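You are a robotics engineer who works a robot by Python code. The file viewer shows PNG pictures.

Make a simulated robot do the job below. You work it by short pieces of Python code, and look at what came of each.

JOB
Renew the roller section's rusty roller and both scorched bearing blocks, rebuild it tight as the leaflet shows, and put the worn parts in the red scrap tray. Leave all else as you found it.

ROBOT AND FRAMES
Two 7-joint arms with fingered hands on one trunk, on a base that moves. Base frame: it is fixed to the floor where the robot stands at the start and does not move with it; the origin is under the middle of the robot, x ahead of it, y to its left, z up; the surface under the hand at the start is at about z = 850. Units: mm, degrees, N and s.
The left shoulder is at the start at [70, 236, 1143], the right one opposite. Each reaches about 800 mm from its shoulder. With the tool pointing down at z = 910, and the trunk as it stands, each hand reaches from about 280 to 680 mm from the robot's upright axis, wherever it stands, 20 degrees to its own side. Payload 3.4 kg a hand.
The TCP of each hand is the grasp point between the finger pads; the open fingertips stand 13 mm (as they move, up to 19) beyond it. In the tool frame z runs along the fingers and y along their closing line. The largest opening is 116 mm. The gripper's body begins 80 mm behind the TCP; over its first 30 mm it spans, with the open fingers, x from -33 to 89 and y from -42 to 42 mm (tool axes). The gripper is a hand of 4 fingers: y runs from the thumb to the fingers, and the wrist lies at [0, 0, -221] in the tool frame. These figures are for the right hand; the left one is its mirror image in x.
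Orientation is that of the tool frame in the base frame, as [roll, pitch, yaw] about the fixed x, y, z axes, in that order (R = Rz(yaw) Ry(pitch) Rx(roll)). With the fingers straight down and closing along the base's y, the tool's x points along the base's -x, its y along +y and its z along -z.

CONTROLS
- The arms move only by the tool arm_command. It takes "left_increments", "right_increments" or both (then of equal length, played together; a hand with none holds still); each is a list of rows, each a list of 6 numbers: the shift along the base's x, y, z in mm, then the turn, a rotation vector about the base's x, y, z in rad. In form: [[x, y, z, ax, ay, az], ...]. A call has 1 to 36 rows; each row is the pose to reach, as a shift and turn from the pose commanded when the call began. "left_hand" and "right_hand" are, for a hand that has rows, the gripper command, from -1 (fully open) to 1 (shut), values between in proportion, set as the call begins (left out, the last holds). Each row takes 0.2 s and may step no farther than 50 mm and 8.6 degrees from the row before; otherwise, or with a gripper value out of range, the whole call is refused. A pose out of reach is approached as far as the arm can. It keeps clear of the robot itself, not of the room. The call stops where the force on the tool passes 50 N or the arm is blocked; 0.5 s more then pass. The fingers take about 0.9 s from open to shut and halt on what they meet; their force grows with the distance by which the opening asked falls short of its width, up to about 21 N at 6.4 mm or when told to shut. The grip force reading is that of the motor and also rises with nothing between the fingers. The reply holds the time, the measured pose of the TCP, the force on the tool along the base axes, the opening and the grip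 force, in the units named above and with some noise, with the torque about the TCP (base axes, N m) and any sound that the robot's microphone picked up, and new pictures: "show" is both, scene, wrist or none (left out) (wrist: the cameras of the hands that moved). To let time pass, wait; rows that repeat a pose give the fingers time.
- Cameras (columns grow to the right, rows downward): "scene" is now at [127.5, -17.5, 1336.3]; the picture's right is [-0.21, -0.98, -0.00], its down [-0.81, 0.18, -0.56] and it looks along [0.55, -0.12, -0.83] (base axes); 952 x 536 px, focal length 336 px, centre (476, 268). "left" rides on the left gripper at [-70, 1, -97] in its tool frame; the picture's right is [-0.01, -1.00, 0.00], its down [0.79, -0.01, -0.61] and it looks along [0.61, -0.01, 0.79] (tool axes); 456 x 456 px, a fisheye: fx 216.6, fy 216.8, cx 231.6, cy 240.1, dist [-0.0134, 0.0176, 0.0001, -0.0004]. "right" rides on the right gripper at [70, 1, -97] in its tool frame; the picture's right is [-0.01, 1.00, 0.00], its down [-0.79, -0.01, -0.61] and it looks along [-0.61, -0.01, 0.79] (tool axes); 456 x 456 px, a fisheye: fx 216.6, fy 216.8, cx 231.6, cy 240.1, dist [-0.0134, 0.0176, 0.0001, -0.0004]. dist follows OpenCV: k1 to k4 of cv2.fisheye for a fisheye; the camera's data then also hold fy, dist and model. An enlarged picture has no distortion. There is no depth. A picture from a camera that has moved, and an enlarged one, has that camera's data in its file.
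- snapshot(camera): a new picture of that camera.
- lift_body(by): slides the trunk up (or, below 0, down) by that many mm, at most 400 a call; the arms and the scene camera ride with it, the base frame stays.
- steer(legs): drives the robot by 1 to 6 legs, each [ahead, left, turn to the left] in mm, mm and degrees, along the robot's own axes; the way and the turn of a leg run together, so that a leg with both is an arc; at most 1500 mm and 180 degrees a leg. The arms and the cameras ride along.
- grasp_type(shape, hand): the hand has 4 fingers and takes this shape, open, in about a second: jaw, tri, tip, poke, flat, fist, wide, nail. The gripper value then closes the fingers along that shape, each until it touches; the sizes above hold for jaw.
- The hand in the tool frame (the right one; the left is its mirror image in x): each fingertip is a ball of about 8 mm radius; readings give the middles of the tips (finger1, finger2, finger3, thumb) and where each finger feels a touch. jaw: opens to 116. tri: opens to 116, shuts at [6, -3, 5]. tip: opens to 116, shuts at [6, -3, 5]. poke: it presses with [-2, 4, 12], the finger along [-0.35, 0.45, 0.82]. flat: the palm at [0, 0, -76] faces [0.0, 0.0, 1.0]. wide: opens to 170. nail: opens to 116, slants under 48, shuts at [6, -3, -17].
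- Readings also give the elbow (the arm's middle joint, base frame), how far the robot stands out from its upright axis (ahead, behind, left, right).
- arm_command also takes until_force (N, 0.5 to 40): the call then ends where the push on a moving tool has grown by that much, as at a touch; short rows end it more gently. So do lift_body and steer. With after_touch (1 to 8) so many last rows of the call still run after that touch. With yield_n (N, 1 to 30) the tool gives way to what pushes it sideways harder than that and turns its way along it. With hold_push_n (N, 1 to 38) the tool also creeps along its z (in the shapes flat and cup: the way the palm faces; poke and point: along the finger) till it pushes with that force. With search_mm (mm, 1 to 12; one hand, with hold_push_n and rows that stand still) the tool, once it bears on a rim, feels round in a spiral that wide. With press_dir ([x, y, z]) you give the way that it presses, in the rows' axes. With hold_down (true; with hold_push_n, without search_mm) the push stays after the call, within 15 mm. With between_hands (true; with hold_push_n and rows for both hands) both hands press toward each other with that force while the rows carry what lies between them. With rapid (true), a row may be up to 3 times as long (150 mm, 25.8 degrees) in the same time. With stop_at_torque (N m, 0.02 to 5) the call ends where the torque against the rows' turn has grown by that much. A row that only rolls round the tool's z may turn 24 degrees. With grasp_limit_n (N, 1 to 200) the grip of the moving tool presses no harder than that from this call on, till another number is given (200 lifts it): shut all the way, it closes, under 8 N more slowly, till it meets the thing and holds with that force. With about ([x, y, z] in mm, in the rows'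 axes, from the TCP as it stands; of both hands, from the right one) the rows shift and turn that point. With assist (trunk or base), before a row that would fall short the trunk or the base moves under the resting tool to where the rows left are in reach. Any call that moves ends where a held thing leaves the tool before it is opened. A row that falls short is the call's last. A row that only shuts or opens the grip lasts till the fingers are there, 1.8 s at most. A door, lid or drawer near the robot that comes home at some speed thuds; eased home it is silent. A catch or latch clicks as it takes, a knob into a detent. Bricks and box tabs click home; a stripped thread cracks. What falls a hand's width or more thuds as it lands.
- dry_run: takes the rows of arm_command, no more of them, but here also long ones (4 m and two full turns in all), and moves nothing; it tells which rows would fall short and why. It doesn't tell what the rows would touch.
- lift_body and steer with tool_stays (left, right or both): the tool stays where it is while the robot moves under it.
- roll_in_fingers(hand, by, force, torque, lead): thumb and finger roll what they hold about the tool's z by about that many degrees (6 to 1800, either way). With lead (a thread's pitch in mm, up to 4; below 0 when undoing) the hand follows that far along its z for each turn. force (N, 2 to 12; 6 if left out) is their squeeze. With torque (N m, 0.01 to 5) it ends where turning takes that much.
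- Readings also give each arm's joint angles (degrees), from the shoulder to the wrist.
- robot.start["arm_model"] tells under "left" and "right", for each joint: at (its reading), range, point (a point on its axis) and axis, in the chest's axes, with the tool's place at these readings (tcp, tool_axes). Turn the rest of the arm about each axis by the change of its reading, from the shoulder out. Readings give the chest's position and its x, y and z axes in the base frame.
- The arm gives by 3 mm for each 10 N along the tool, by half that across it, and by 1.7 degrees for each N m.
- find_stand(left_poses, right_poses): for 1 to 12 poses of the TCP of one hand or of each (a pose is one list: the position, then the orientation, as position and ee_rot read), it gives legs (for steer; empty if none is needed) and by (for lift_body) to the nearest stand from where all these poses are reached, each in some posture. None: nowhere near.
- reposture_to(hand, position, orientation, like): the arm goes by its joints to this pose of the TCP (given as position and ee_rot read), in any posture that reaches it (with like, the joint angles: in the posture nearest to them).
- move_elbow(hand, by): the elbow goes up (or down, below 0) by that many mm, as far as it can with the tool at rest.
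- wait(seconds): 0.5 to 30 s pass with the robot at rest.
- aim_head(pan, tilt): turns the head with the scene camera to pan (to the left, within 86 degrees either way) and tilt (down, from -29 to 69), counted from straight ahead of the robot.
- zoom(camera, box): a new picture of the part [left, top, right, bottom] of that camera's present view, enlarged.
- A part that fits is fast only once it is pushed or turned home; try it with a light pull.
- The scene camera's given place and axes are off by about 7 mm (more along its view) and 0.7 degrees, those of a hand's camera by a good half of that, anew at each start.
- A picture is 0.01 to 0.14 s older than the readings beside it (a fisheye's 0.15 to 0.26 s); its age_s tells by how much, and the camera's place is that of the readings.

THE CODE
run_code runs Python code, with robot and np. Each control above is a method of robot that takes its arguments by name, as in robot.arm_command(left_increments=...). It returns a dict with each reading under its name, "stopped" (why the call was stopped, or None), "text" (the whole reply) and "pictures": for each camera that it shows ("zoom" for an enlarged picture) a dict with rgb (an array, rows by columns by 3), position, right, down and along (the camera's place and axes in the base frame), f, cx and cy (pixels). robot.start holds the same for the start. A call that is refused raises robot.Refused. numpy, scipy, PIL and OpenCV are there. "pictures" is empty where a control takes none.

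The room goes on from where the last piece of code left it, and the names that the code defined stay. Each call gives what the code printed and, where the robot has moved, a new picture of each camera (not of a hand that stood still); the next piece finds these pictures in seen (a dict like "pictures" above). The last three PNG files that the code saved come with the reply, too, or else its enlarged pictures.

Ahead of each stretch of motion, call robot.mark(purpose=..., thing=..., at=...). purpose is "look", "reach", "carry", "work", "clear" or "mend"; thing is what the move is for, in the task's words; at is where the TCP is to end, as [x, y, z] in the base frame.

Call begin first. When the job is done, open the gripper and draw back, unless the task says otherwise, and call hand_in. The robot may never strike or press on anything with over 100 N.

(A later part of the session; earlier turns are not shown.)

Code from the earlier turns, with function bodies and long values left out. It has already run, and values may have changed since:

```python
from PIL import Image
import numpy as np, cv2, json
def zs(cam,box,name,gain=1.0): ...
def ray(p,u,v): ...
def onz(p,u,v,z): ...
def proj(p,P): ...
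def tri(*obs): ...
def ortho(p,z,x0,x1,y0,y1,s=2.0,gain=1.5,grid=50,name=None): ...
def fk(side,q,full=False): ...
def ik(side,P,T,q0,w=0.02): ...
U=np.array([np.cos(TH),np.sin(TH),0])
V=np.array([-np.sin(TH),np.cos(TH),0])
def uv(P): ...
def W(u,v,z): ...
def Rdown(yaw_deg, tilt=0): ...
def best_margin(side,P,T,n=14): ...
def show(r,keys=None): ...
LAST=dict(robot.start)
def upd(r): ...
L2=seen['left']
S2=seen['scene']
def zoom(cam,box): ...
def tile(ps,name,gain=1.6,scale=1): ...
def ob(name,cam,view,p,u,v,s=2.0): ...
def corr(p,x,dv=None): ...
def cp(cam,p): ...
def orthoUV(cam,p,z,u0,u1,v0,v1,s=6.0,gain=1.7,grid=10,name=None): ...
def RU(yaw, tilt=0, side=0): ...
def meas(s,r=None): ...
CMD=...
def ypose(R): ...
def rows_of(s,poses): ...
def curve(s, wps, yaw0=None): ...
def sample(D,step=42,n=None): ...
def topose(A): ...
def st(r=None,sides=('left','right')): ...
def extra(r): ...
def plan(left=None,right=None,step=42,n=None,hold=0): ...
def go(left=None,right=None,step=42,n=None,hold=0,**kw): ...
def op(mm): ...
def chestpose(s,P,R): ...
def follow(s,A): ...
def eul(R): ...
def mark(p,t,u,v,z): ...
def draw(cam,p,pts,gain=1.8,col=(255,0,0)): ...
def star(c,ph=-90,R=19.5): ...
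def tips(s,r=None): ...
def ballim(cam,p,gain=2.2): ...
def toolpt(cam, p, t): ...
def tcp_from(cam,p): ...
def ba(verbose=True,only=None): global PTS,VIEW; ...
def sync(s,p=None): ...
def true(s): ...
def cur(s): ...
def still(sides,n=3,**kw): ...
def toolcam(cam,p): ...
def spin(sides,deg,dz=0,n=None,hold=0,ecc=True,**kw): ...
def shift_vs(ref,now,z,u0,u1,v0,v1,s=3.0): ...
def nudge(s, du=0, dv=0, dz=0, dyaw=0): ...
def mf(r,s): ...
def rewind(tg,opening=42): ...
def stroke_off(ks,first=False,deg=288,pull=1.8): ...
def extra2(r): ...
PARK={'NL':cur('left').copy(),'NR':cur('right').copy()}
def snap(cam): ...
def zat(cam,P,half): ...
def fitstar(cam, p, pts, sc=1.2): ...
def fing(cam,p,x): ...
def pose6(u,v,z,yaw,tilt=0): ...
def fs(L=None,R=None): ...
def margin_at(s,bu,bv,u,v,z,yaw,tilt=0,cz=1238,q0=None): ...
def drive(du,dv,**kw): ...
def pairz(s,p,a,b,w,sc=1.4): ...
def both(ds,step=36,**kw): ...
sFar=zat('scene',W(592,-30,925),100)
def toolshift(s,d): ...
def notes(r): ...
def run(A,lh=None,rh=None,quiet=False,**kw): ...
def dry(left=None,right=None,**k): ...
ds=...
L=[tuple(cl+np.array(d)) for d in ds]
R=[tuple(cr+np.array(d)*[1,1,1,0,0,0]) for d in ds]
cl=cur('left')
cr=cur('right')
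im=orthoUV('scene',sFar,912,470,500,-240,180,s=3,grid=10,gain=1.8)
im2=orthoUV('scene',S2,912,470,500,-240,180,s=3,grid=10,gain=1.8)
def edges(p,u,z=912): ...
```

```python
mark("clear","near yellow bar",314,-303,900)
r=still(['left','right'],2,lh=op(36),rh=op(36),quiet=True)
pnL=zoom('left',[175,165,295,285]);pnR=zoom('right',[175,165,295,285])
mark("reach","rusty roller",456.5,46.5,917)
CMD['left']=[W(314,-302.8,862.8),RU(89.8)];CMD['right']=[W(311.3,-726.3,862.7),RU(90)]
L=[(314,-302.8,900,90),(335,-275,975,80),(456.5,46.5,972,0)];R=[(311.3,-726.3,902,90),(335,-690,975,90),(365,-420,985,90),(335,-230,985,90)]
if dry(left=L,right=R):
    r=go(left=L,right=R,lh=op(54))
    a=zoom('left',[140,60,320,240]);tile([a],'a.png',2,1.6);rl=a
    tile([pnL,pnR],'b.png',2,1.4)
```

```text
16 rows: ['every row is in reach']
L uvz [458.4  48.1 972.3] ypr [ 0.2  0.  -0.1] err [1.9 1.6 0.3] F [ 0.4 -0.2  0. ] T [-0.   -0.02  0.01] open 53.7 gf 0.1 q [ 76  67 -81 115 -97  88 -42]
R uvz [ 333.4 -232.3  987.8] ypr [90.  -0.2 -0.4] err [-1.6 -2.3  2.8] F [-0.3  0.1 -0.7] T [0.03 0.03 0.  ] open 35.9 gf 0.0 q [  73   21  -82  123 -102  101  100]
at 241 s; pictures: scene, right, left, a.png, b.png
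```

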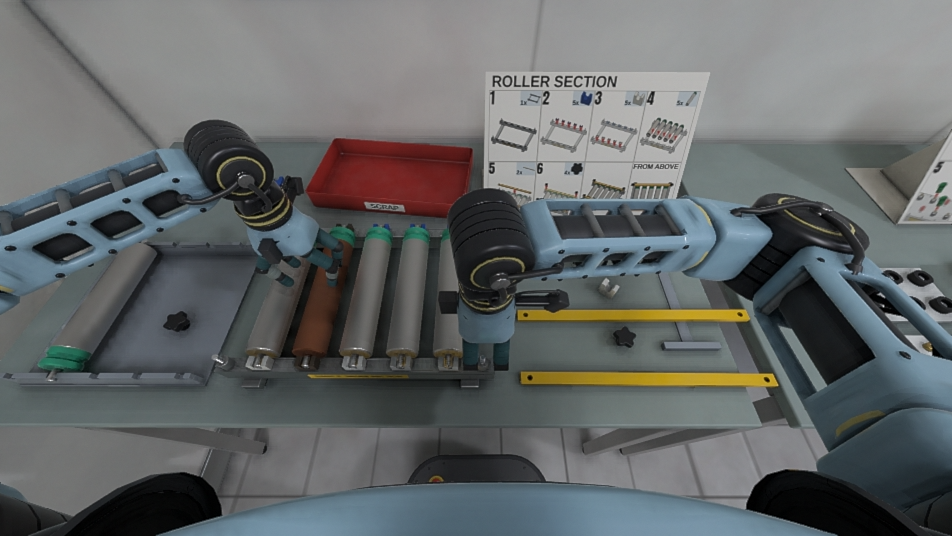

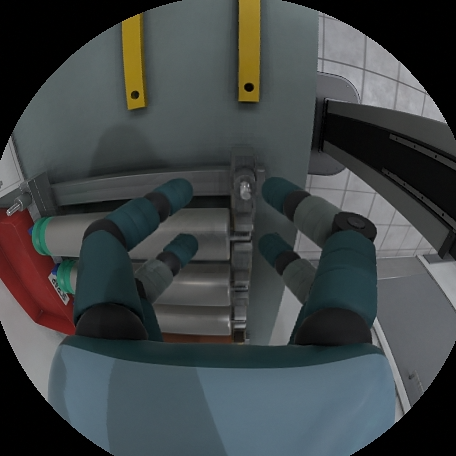

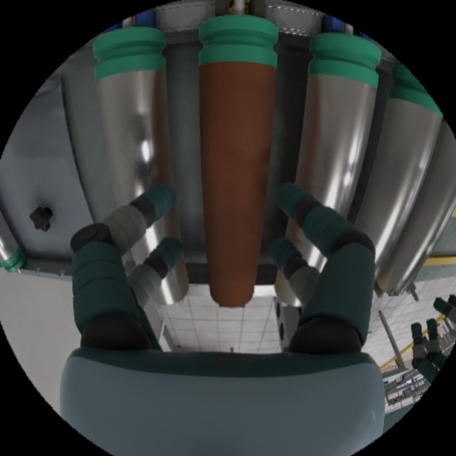

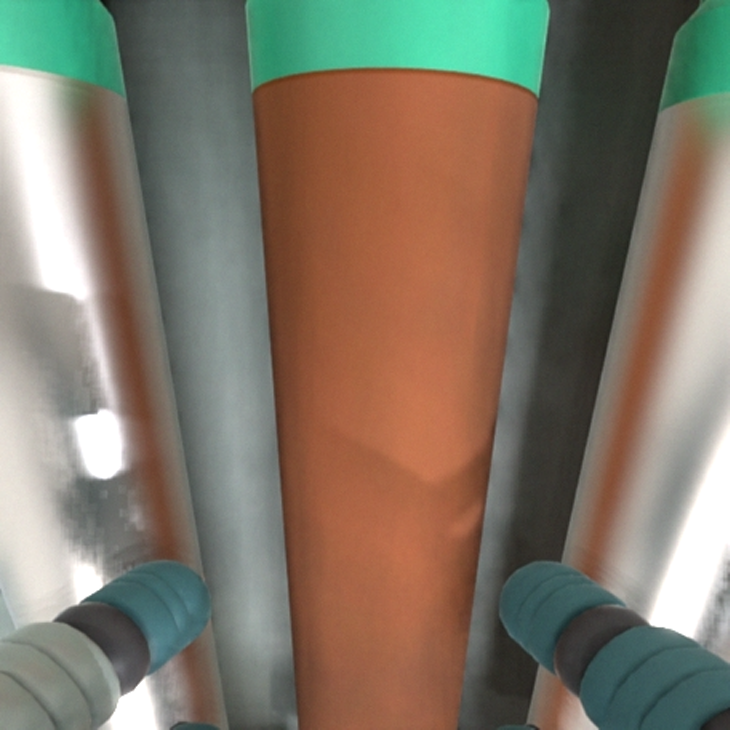

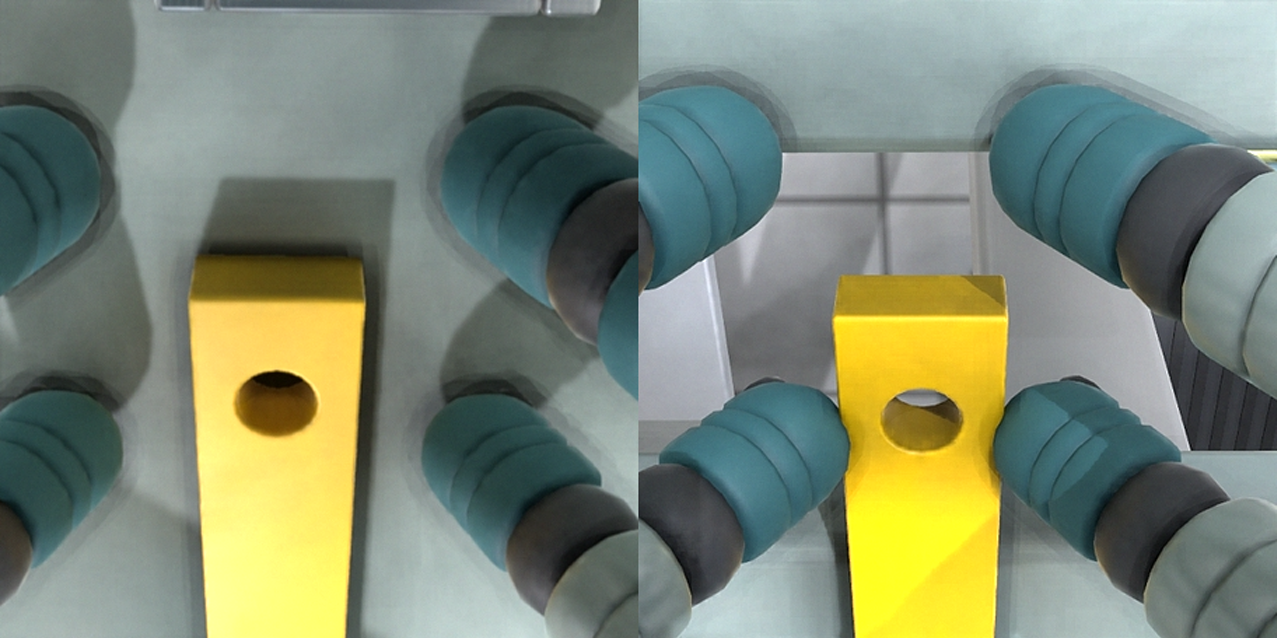

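```python
def cyl(s,p,e1,e2,sc,r=25.0):
    # two silhouette lines, each by two pixels -> axis in the tool frame
    q=toolcam(s,p);N=[]
    mid=ray(q,(e1[0][0]+e2[0][0])/2/sc,(e1[0][1]+e2[0][1])/2/sc)[1]
    for e in(e1,e2):
        n=np.cross(*[ray(q,a/sc,b/sc)[1] for a,b in e]);n/=np.linalg.norm(n);N.append(n*np.sign(n@mid))
    d=np.cross(*N);d/=np.linalg.norm(d);o=q['position']
    X=np.linalg.solve(np.array([N[0],N[1],[1,0,0]]),[r+N[0]@o,r+N[1]@o,0])
    return X.round(1),(d*np.sign(d[0])).round(3)
print(cyl('left',rl,[(254,100),(298,710)],[(538,100),(460,710)],1.6))
q=toolcam('left',rl)
print(onz(q,211/1.6,600/1.6,5),onz(q,500/1.6,600/1.6,5))
full=seen['left'];print(onz(toolcam('left',full),239,15,60-25),onz(toolcam('left',full),232,306,60+20),onz(q,396/1.6,69/1.6,35))
```

```text
(array([ 0. , -5.5, 55.8]), array([ 1.   ,  0.006, -0.002]))
[-19.35269961  26.94653695   5.        ] [-19.98459789 -26.54652515   5.        ]
[-122.36470999   -5.86994138   35.        ] [187.58315184  -5.04026655  80.        ] [-92.33487108  -5.68613506  35.        ]
at 241 s; pictures: none, as the robot has not moved
```

```python
cl=cur('left')
r=go(left=[(cl[0]-1.5,cl[1]-5.5,955,0),(cl[0]-1.5,cl[1]-5.5,922.5,0)],step=12,until_force=6)
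if not r['stopped']:
    r=still(['left'],1,lh=1,grasp_limit_n=200);print(r['left_fingertips'])
    ROLL=cur('left').copy();print(ROLL)
    rl2=snap('left')
```

```text
L uvz [455.   42.5 922. ] ypr [ 0.3  0.  -0.1] err [ 0.   1.5 -0.5] F [-0.4  0.1  0.6] T [0.01 0.02 0.02] open 53.7 gf 0.0 q [  70   66  -84  114 -102   83  -41]
   left_mean force [-0.  -0.1 -0.2]
   left_touch [[-19.7, 24.9, 4.7], [18.9, 26.5, 4.4], [18.6, -23.7, 5.0], [-18.4, -24.3, 5.7]]
L uvz [454.9  42.4 921.8] ypr [ 0.2 -0.1 -0.1] err [-0.1  1.4 -0.7] F [-0.7 -0.5  0.3] T [ 0.01  0.06 -0.04] open 44.4 gf 20.8 q [  70   66  -84  114 -102   83  -41]
[[-19.4, 30.0, 2.8], [18.8, 29.7, 5.2], [19.7, -28.9, 4.9], [-18.8, -29.5, 3.2]]
[455.   41.  922.5   0.   -0.   -0. ]
at 245 s; pictures: scene, left
```

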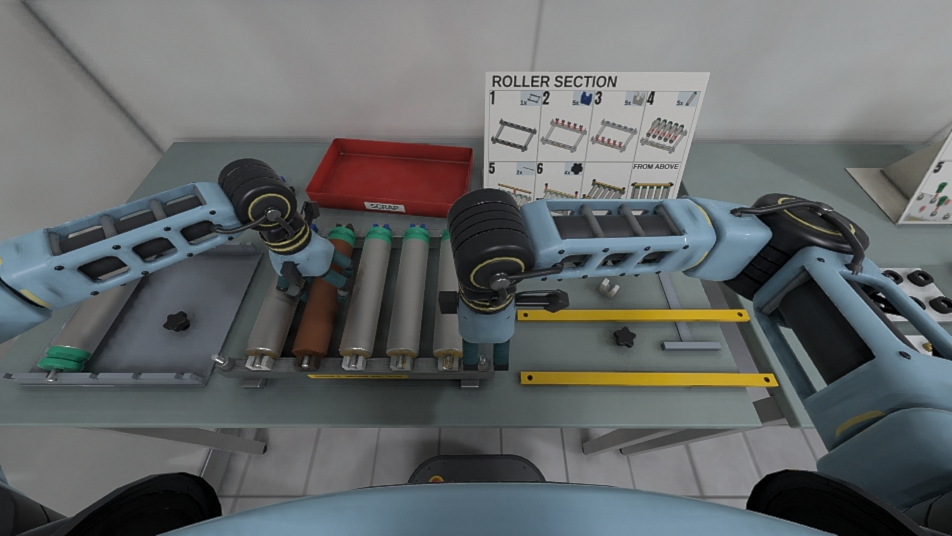

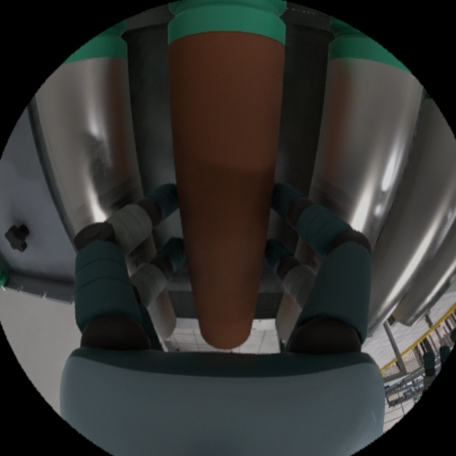

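```python
mark("carry","rusty roller",780,-10,885)
cl=cur('left')
r=go(left=[(*cl[:2],990,0)],step=8,hold=2,until_force=18)
print(r['left_fingertips'])
a=zat('scene',W(322,44,920),45);b=zat('scene',W(594,44,920),45)
tile([a],'a.png',2.2,1.2);tile([b],'b.png',2.2,1.2);sNB=a;sFB=b
```

```text
left_mean force [-0.3  0.4 -5.1]
   left_touch [[-18.9, 24.9, 5.0], [18.7, 26.2, 4.8], [18.9, -23.2, 5.1], [-18.0, -24.3, 5.1]]
L uvz [456.1  42.1 990.7] ypr [ 0.2  0.  -0.1] err [1.1 1.1 0.7] F [-0.7 -0.6 -4.7] T [ 0.02 -0.01  0.  ] open 44.4 gf 21.0 q [ 80  67 -81 117 -94  91 -41]
[[-19.4, 30.0, 2.8], [19.3, 30.7, 5.7], [19.7, -28.9, 4.9], [-17.3, -28.8, 3.9]]
at 248 s; pictures: scene, left, a.png, b.png
```

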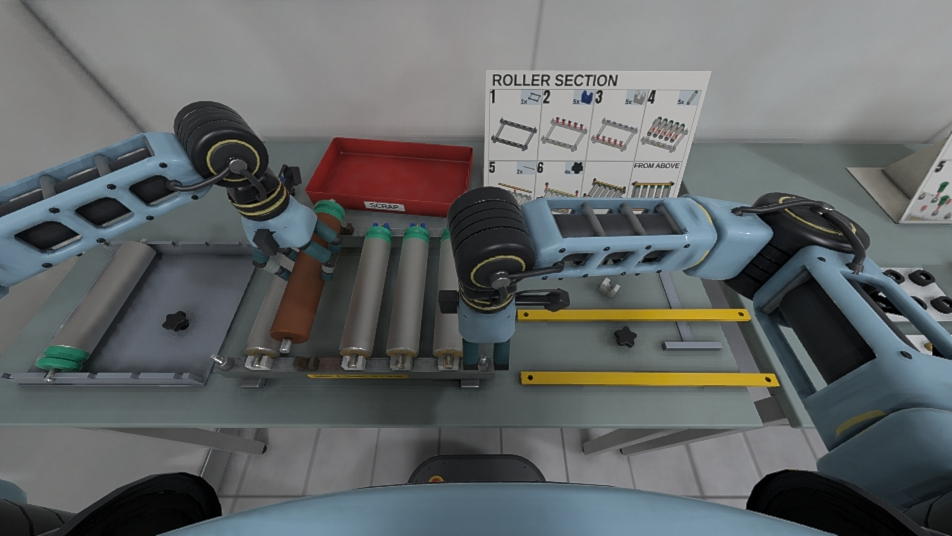

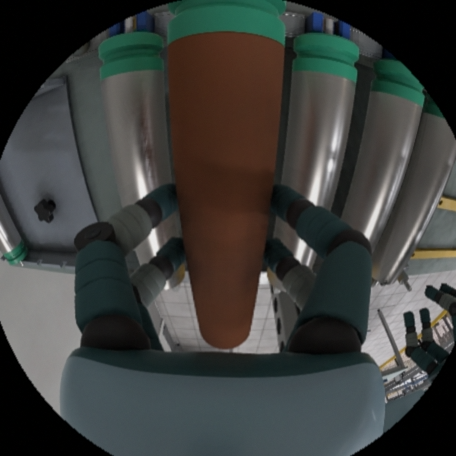

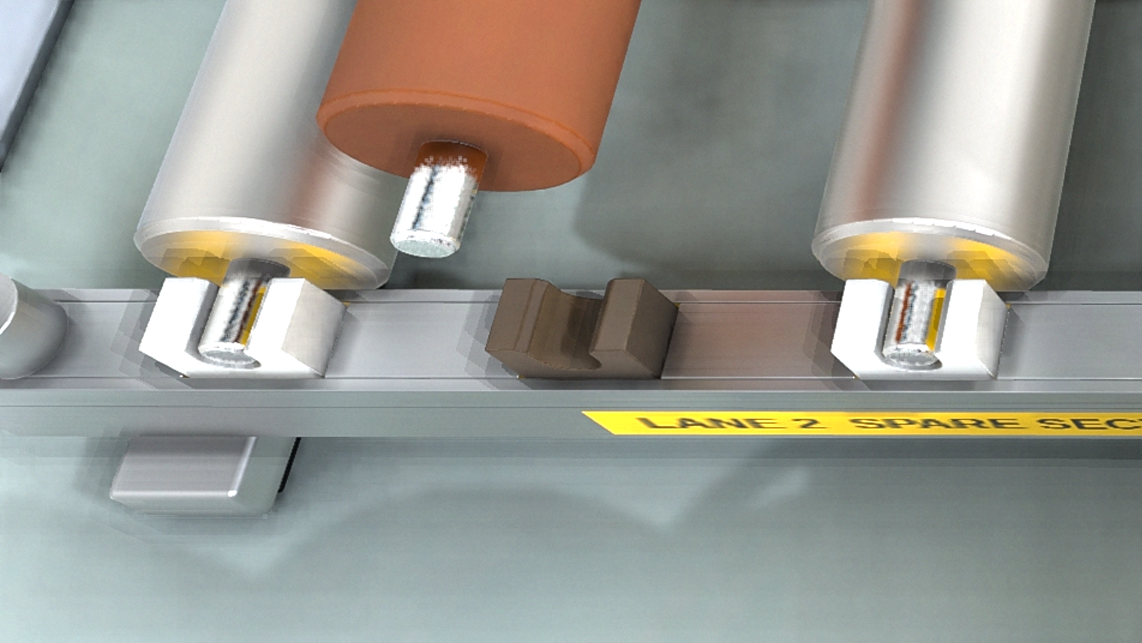

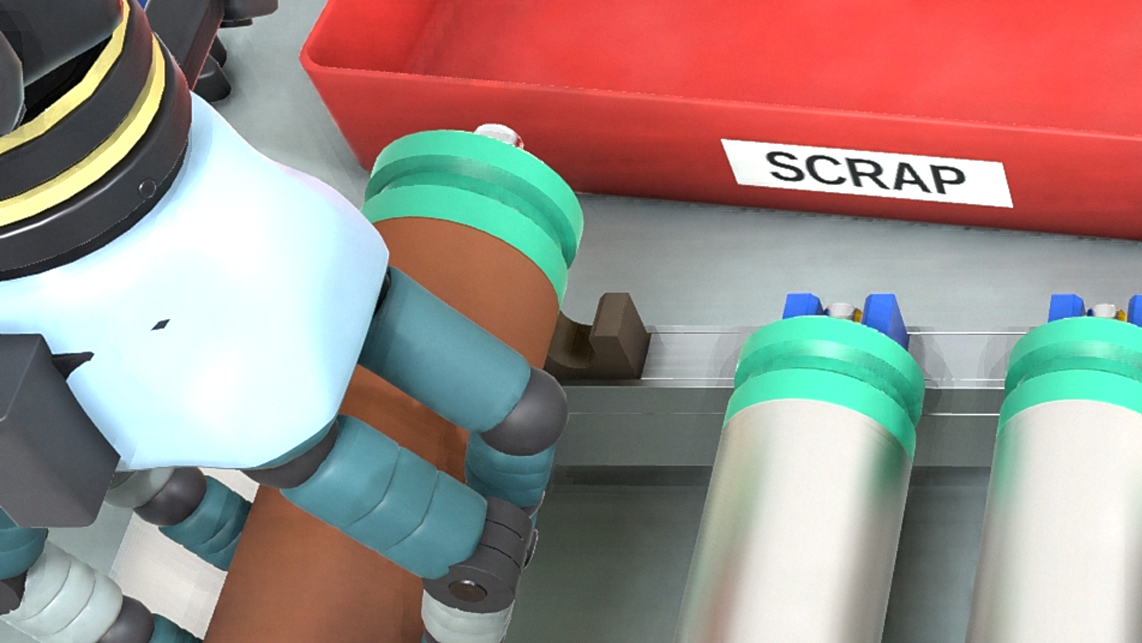

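```python
tile([orthoUV('scene',sNB,z,300,345,15,75,s=10,grid=5,gain=2.2) for z in(926.5,905.7)],'a.png',1)
t=zat('scene',W(790,-10,880),70);sTR=t
tile([orthoUV('scene',t,z,660,900,-230,200,s=1.5,grid=20,gain=1.8) for z in(905,853)],'b.png',1)
```

```text
at 248 s; pictures: a.png, b.png
```

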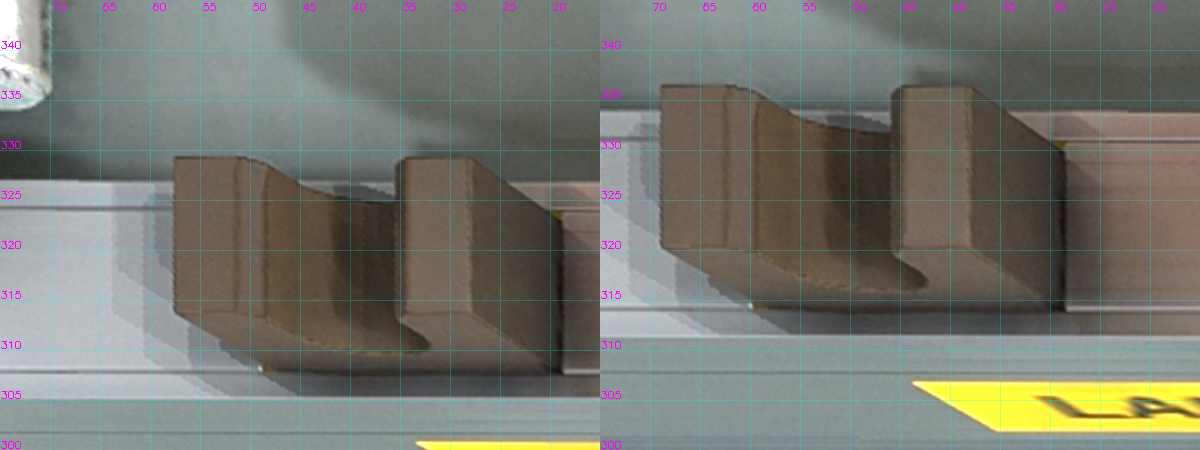

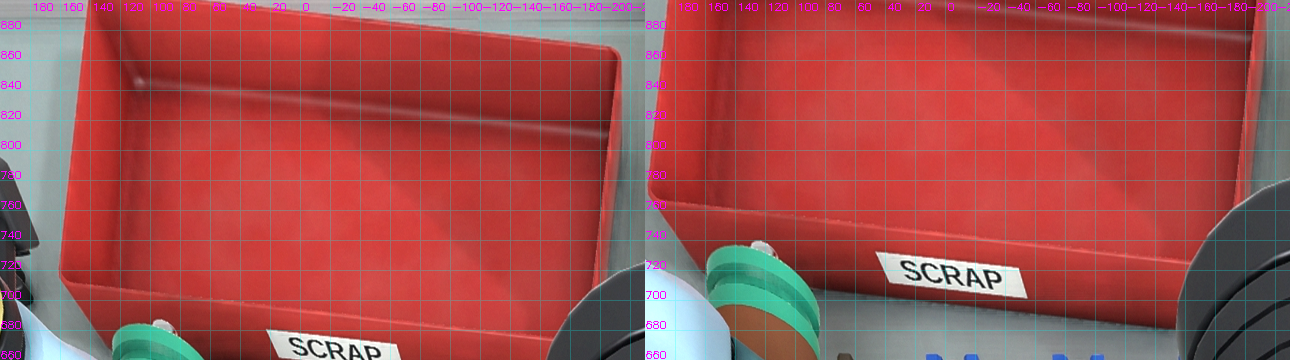

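```python
nudge('left',0.8,1.2,0);nudge('right',-1.2,-1.5,2.0)
mark("reach","near scorched block",322,43,926)
L=[(590,42,992,83)];R=[(334,-190,985,90),(333,-83,965,90)]
if dry(left=L,right=R):
    r=go(left=L,right=R,rh=op(32),quiet=True)
    r=drive(-11,126)
    rb=zoom('right',[185,150,275,240]);tile([rb],'a.png',2.4,1.6)
```

```text
12 rows: ['every row is in reach']
base [  21.6 -104.3    0. ] -23.2 None
  > left_touch: [[-19.1, 25.4, 4.8], [18.5, 25.3, 5.0], [18.1, -24.2, 5.4], [-19.4, -24.2, 5.5]]
L uvz [578.8 169.4 990.9] ypr [83.2 -0.2  0.1] err [-0.7  2.7 -1.1] F [ 1.2  0.4 -4.7] T [-0.03  0.04  0.01] open 44.4 gf 21.4 q [ 81  44 -79  77 -98  93  26]
R uvz [324.2  44.4 963.8] ypr [90.  -0.2 -0.4] err [ 1.1  4.1 -1.2] F [-0.  -0.2 -0.1] T [-0.03  0.02  0.01] open 32.5 gf 0.1 q [  74  -10  -86   91 -106   97  100]
at 253 s; pictures: scene, right, left, a.png
```

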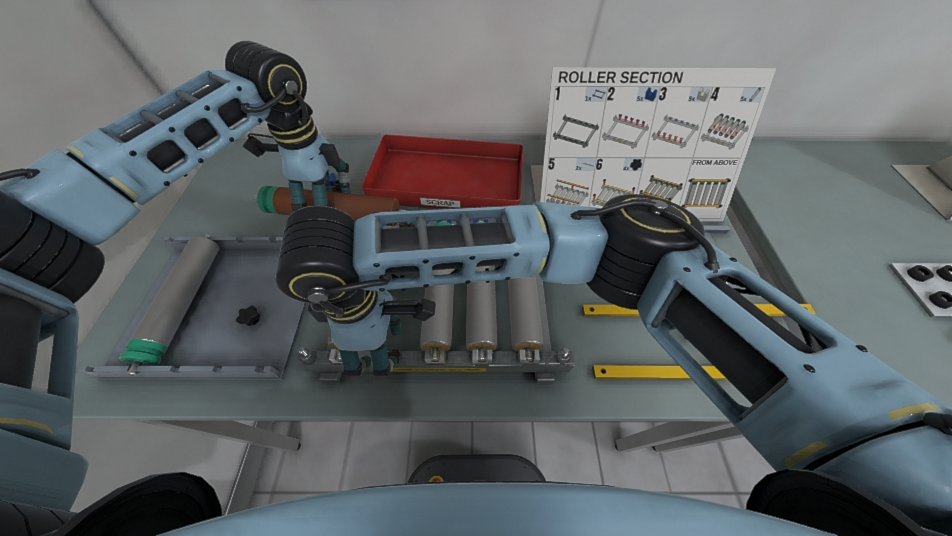

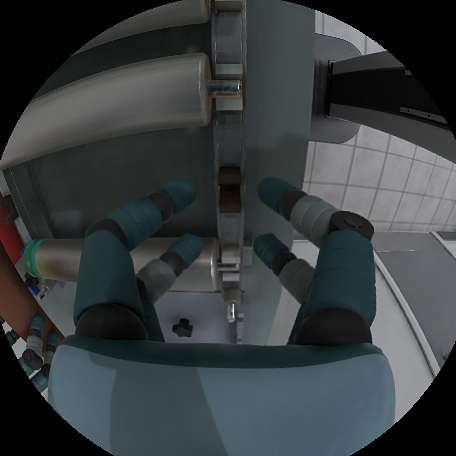

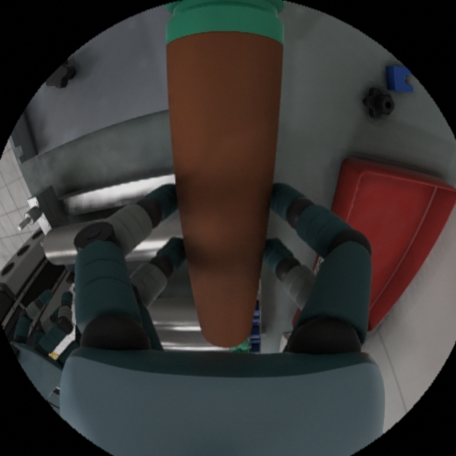

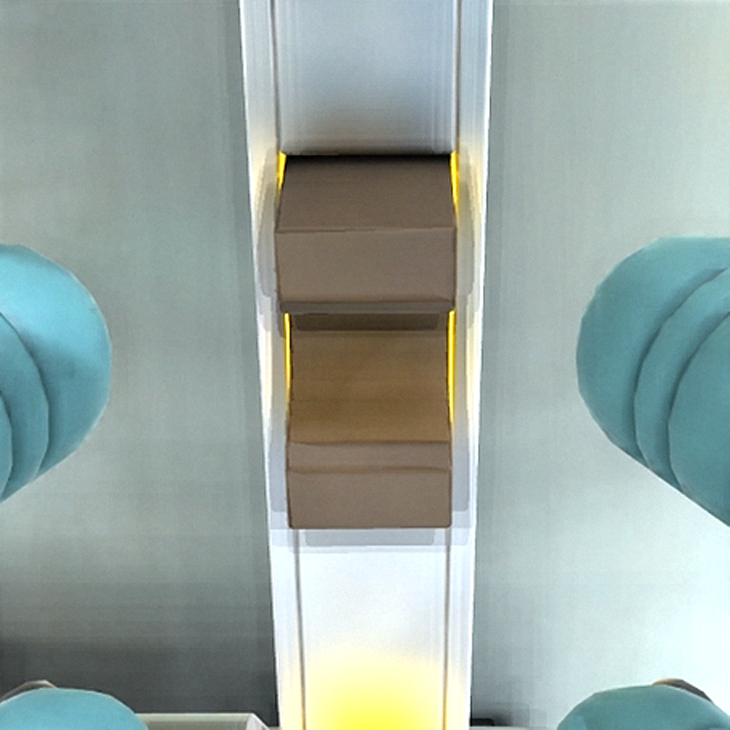

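```python
def rect(s,p,px,sc,z=None,Lx=30,Ly=16):
    q=toolcam(s,p)
    if z is None:
        def size(z):
            P=np.array([onz(q,a/sc,b/sc,z) for a,b in px]);return np.mean([np.linalg.norm(P[i]-P[(i+2)%4]) for i in range(2)])
        z=(np.hypot(Lx,Ly)-size(0))/(size(10)-size(0))*10
    P=np.array([onz(q,a/sc,b/sc,z) for a,b in px]);sd=[np.linalg.norm(P[i]-P[(i+1)%4]) for i in range(4)]
    e=(P[1]-P[2]+P[0]-P[3])/2 if sd[1]>sd[0] else (P[0]-P[1]+P[3]-P[2])/2
    ang=(np.degrees(np.arctan2(e[1],e[0]))+90)%180-90
    print('centre',P.mean(0).round(1),'sides',np.round(sd,1),'angle',round(ang,1));return P.mean(0),ang
px=[(274,230),(456,228),(451,527),(289,527)]
c,a=rect('right',rb,px,1.6);c2,a2=rect('right',rb,px,1.6,37.3)
```

```text
centre [-1.3  0.9 42.3] sides [16.  30.1 16.  29.9] angle -0.2
centre [ 1.1  1.  37.3] sides [15.4 29.  15.5 28.8] angle -0.2
at 253 s; pictures: none, as the robot has not moved
```

```python
nudge('right',0.9,3.6,-1.0)
cr=cur('right');d=toolshift('right',[-0.4,0.9,0])
r=go(right=[(cr[0]+d[0],cr[1]+d[1],cr[2]-20,90),(cr[0]+d[0],cr[1]+d[1],cr[2]-41,90)],step=16)
rb2=zoom('right',[185,175,275,265]);tile([rb2],'a.png',2.4,1.6)
```

```text
R uvz [321.3  43.8 922. ] ypr [90.  -0.2 -0.4] err [-1.8 -0.5 -1. ] F [-0.2 -0.1 -0.8] T [0. 0. 0.] open 32.5 gf 0.0 q [  71  -10  -91   89 -109   92   99]
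at 255 s; pictures: scene, right, a.png
```

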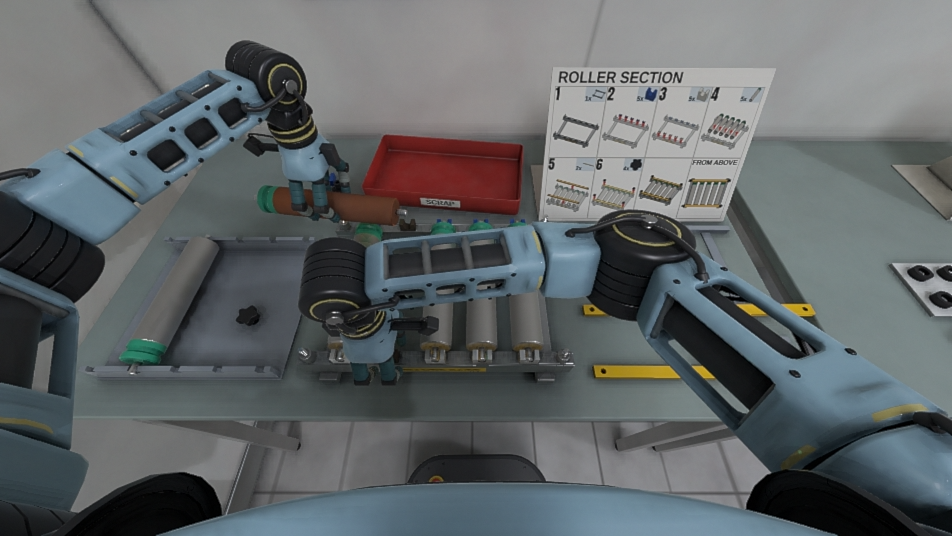

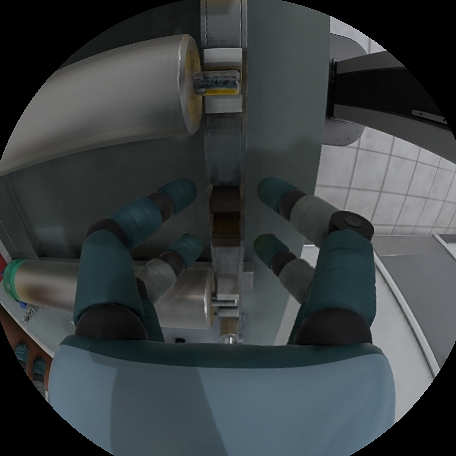

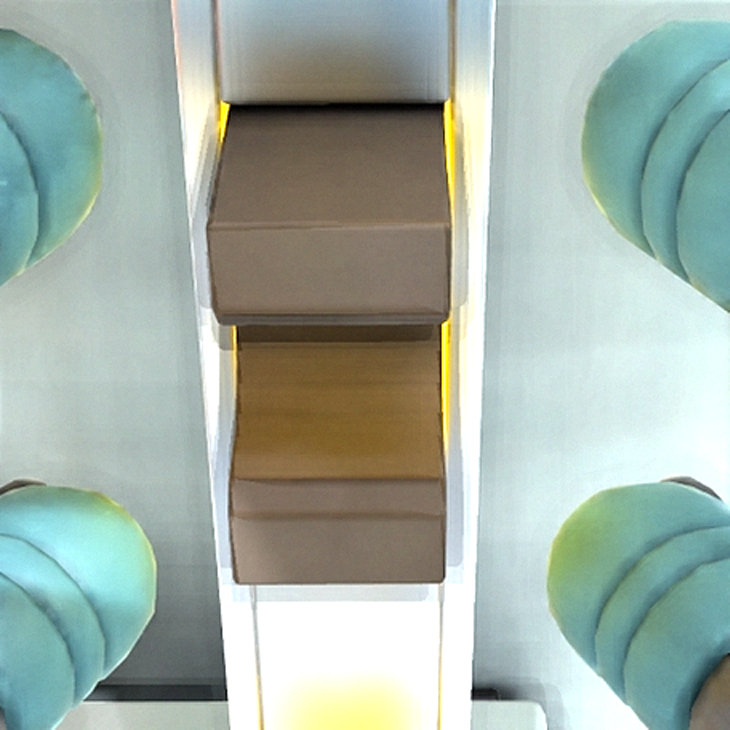

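```python
px=[(207,225),(451,223),(445,582),(234,584)]
c,a=rect('right',rb2,px,1.6);c2,a2=rect('right',rb2,px,1.6,-1)
q=toolcam('right',rb2)
for z in(16,18,20,22): print(z,onz(q,229/1.6,103/1.6,z).round(1),onz(q,445/1.6,102/1.6,z).round(1))
```

```text
centre [-0.1 -1.1  0.9] sides [15.9 30.  16.  30.1] angle 0.0
centre [ 1.1 -1.  -1. ] sides [15.6 29.4 15.7 29.5] angle 0.0
16 [16.9 -8.5 16. ] [16.8  6.9 16. ]
18 [16.  -8.7 18. ] [16.  7. 18.]
20 [15.2 -8.9 20. ] [15.1  7.1 20. ]
22 [14.3 -9.1 22. ] [14.3  7.1 22. ]
at 255 s; pictures: none, as the robot has not moved
```

```python
cr=cur('right');d=toolshift('right',[0,-1.0,0])
r=run({'right':np.array([cr+np.r_[d[0],d[1],-1,0,0,0]])},quiet=True)
r=still(['right'],1,rh=1,grasp_limit_n=12);print(r['right_fingertips'])
NPOCK=cur('right').copy();print(NPOCK)
rb3=zoom('right',[185,175,275,265])
mark("carry","near scorched block",745,-150,890)
r=go(right=[(*NPOCK[:2],NPOCK[2]+25,90)],step=5,hold=1,until_force=10);print(r['right_fingertips'])
rb4=zoom('right',[185,150,275,240]);tile([rb3,rb4],'a.png',2.4,1.4)
```

```text
right_mean force [ 0.2 -0.1  0.3]
   right_touch [[16.0, 8.9, 5.4], [-13.4, 9.7, 4.1], [-14.8, -5.6, 4.0], [16.3, -6.2, 4.3]]
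R uvz [324.6  44.1 920.8] ypr [90.  -0.2 -0.4] err [ 0.4 -0.2 -1.2] F [ 1.6  0.1 -0.4] T [-0.02 -0.02  0.01] open 9.1 gf 8.9 q [  71  -10  -91   89 -109   92   99]
[[18.2, 8.7, 3.3], [-19.5, 9.5, 3.4], [-18.3, -10.5, 3.4], [17.9, -11.3, 3.8]]
[324.14592095  44.31499425 922.          90.          -0.
  -0.        ]
   right_touch [[15.1, 10.2, 8.3], [-15.7, 4.8, 1.8], None, [17.7, -4.1, 4.1]]
R uvz [322.8  44.  946.7] ypr [89.4 -0.2 -0.5] err [-1.4 -0.3 -0.3] F [ 0.1 -0.2 -0.5] T [-0.03 -0.01 -0.03] open 8.0 gf 11.9 q [  73  -10  -88   90 -107   95  100]
[[18.9, 9.5, 4.0], [-19.2, 6.9, 2.2], [-19.1, -4.4, 1.8], [19.2, -8.7, 2.9]]
at 259 s; pictures: scene, right, a.png
```

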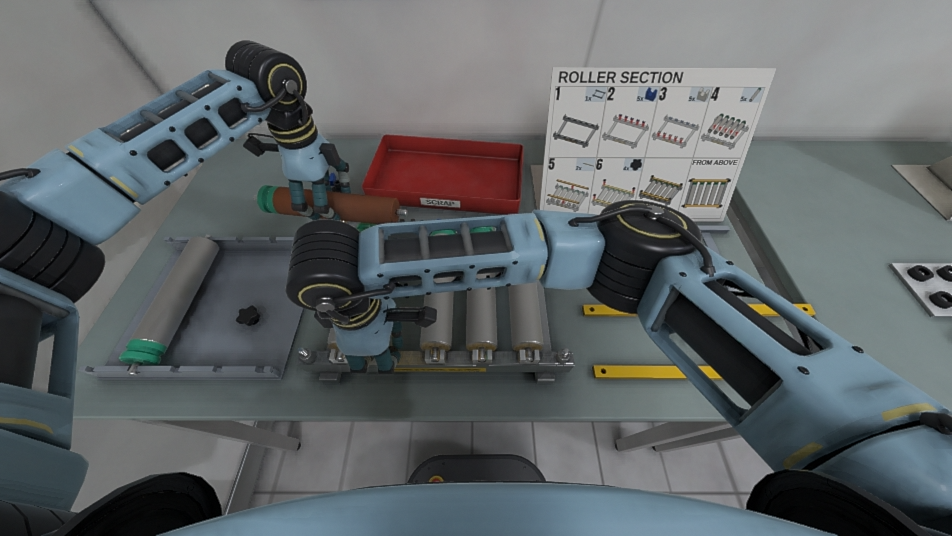

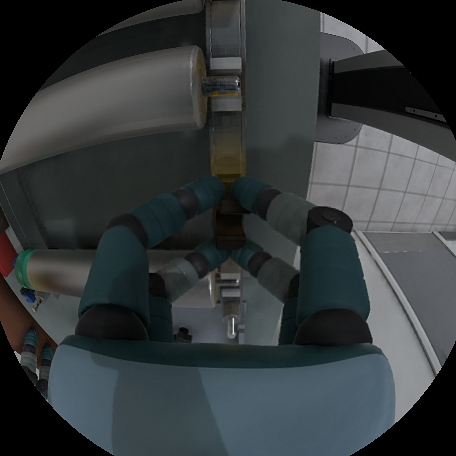

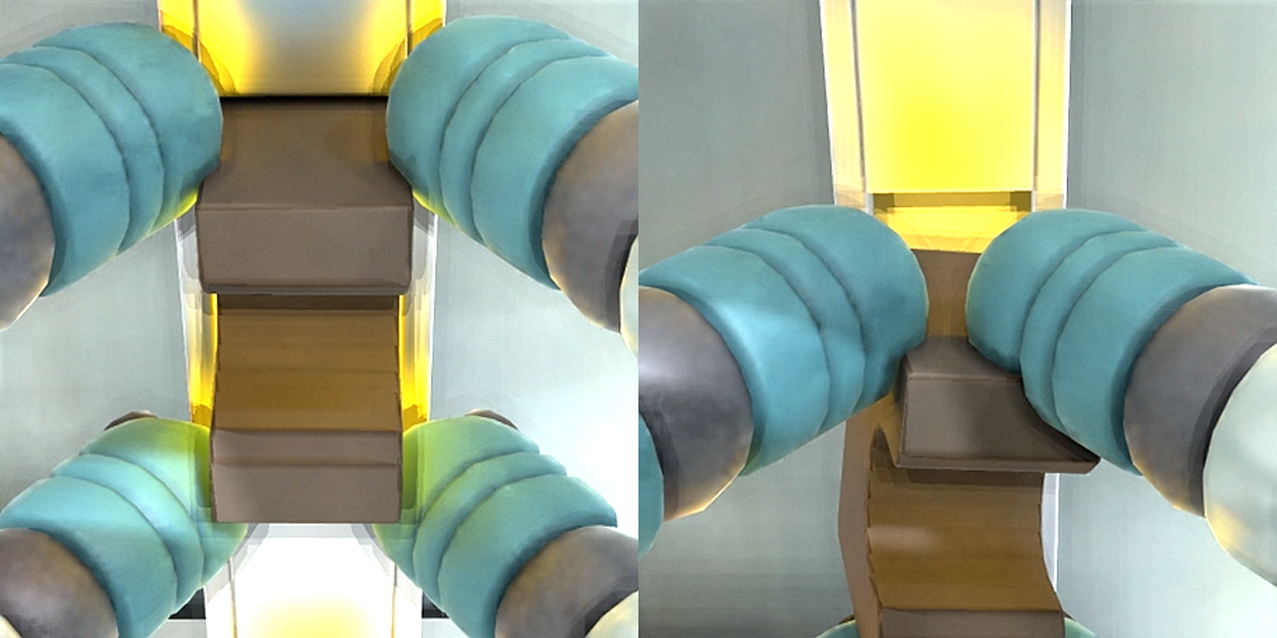

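```python
def az(cam,p,u,v):
    o,d=ray(cp(cam,p),u,v);return uv(o)[:2],np.array([d@U,d@V])/abs(d@U)
a=zoom('right',[290,20,456,186]);tile([a],'a.png',1.6,1.3);col=a
for px in((204,340),(265,340),(209,260),(258,260)): print(az('left',L2,*px))
R_=seen['right']
for px in((345,62),(400,63),(345,118),(400,122),(345,85)): print(az('right',R_,*px))
print(LAST['right_touch'],LAST['stands out'])
```

```text
(array([563.4, -21.4]), array([-1.        ,  0.12384944]))
(array([563.4, -21.4]), array([-1.        , -0.17989485]))
(array([563.4, -21.4]), array([-1.        ,  0.14196084]))
(array([563.4, -21.4]), array([-1.        , -0.19006709]))
(array([320. , -20.5]), array([-1.        , -0.47414602]))
(array([320. , -20.5]), array([-1.        , -0.39635195]))
(array([320. , -20.5]), array([-1.        ,  0.06253137]))
(array([320. , -20.5]), array([-1.        , -0.01712279]))
(array([320. , -20.5]), array([-1.        , -0.24851209]))
[[15.1, 10.2, 8.3], [-15.7, 4.8, 1.8], None, [17.7, -4.1, 4.1]] [626.0, 263.0, 476.0, 295.0]
at 259 s; pictures: a.png
```

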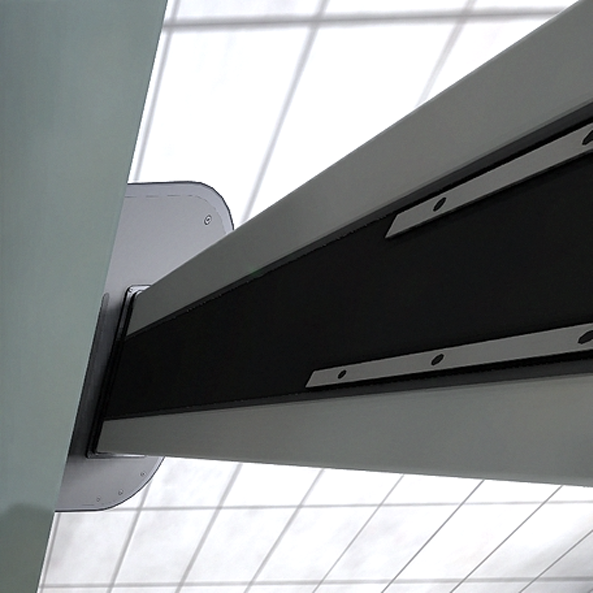

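```python
R=[(324,44,975,90),(440,-70,985,135,4),(582,-115,960,180,8)]
if dry(right=R):
    r=go(right=R,quiet=True)
    r=drive(153,0)
    print(r['right_touch'])
```

```text
13 rows: ['every row is in reach']
base [172.9 -98.7   0. ] -23.5 None
  > left_touch: [[-19.4, 24.6, 5.5], [19.0, 24.6, 4.9], [19.1, -24.0, 4.9], [-19.2, -24.4, 4.3]]
  > right_touch: [[15.5, 11.0, 4.9], [-15.3, 5.1, 1.9], -, [17.2, -4.9, 4.8]]
L uvz [730.8 168.8 990.5] ypr [83.2 -0.2  0.1] err [-1.3 -0.4 -1.5] F [-0.7  0.  -5.4] T [ 0.01  0.02 -0.01] open 43.4 gf 20.3 q [ 81  44 -79  77 -98  93  26]
R uvz [ 733.6 -114.   958.4] ypr [179.6   8.2  -0.3] err [ 0.4 -1.6 -1.6] F [ 0.1  0.  -0.3] T [-0.    0.03  0.01] open 8.0 gf 7.8 q [  83   11  -89   69 -104   83  -30]
[[15.5, 11.0, 4.9], [-15.3, 5.1, 1.9], None, [17.2, -4.9, 4.8]]
at 264 s; pictures: scene, right, left
```

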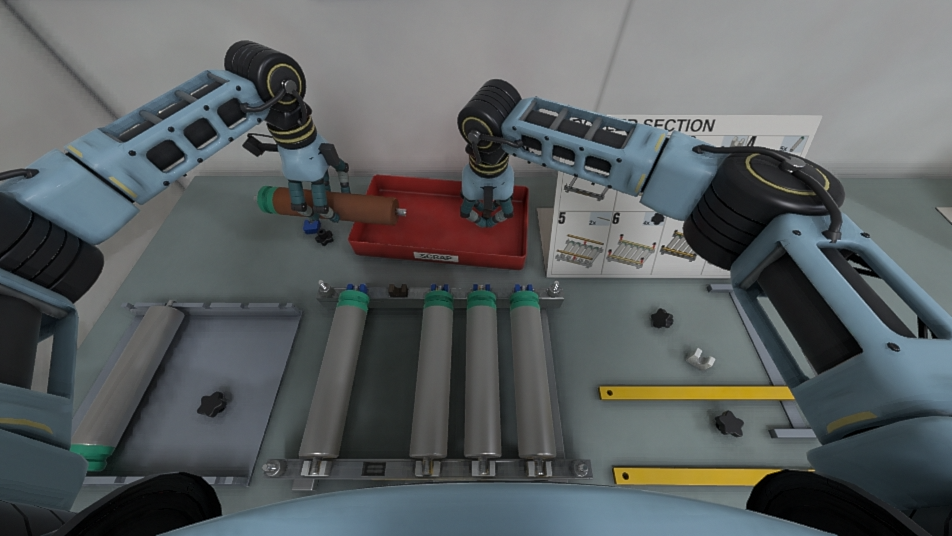

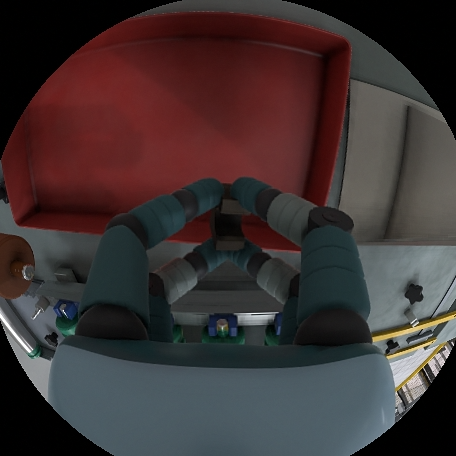

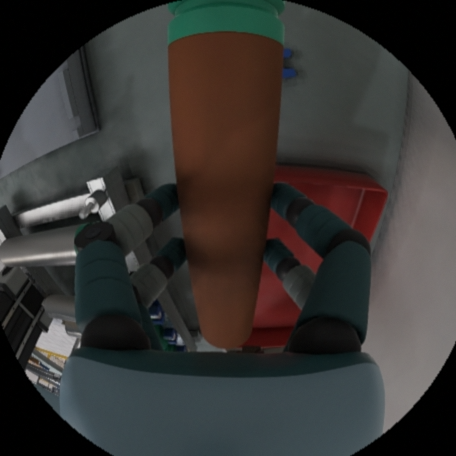

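```python
sP=zat('scene',W(322,44,905),45);sB=zat('scene',W(765,240,865),45);sF2=zat('scene',W(593,44,920),45);sW=zat('scene',W(485,-483,865),45);sRo=zat('scene',W(450,480,885),110)
tile([sP['rgb'][:,250:700],sB['rgb'][:,250:700],sF2['rgb'][:,250:700]],'a.png',2.2)
cr=cur('right')
r=go(right=[(735,-110,900,180,8)],step=25,quiet=True)
r=go(right=[(735,-110,872,180,8)],step=4,until_force=2.5)
```

```text
STOPPED: stopped in row 9 (right hand): the force on the tool changed by as much as was asked; the commanded pose now lies on the row's line, as far along as the tool got
   right_touch [[15.0, 10.1, 4.6], [-14.8, 4.0, 3.1], None, [16.9, -3.7, 4.9]]
R uvz [ 733.1 -112.3  878.9] ypr [179.6   8.2  -0.3] err [0. 0. 0.] F [-0.3 -0.7  1.3] T [ 0.02 -0.    0.01] open 5.8 gf 10.8 q [  76    8  -93   62 -108   75  -32]
at 269 s; pictures: scene, right, a.png
```

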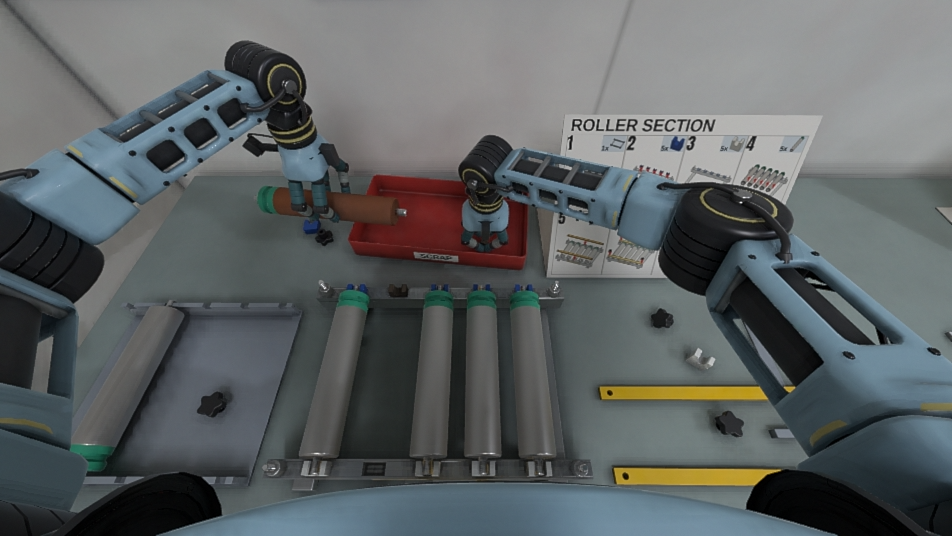

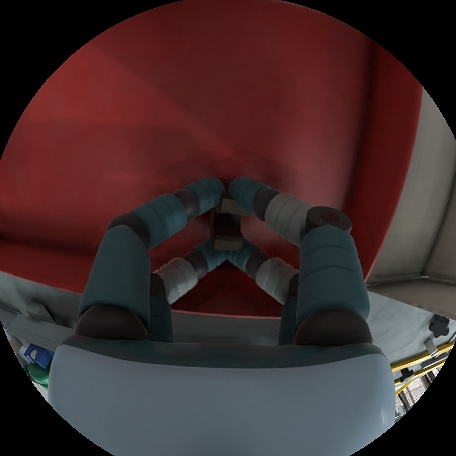

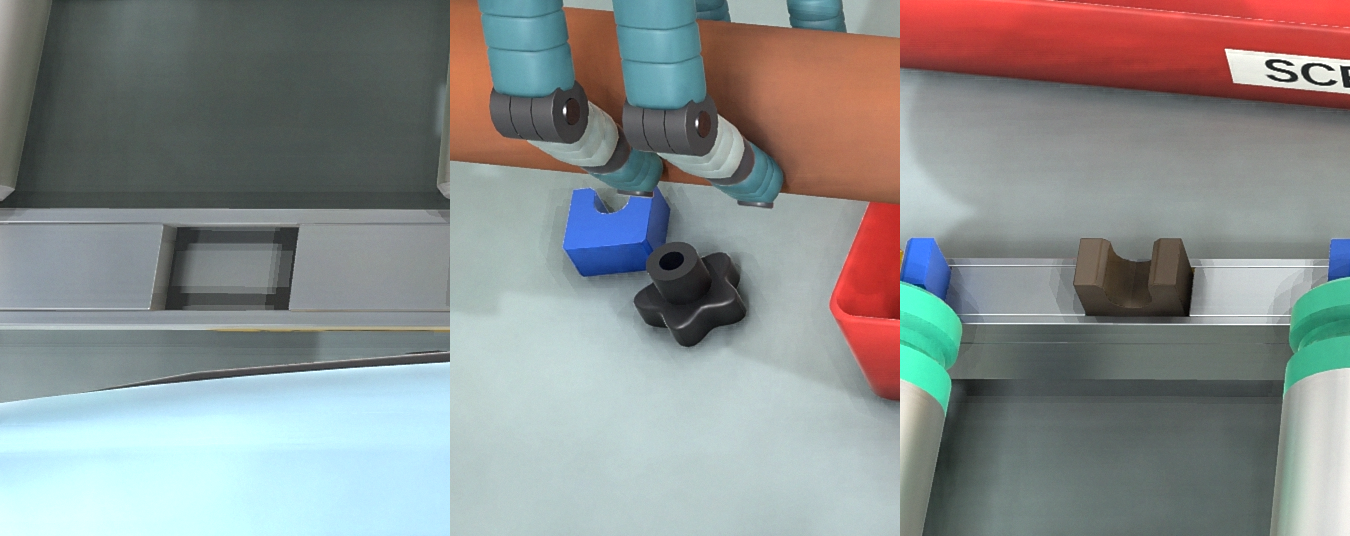

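```python
mark("clear","near scorched block",733,-112,930)
def release(sides,mm,n=2):
    r=still(sides,n,quiet=True,**{('lh' if s=='left' else 'rh'):op(mm) for s in sides})
    if any(abs(r[s+'_opening']-mm)>5 for s in sides): r=still(sides,2,quiet=True)
    for s in sides: print(s,'open',r[s+'_opening'],'gf',r[s+'_grasp_force'],'touch',r.get(s+'_touch'))
    return r
r=release(['right'],46)
```

```text
right open 48.2 gf 0.0 touch None
at 272 s; pictures: scene, right
```

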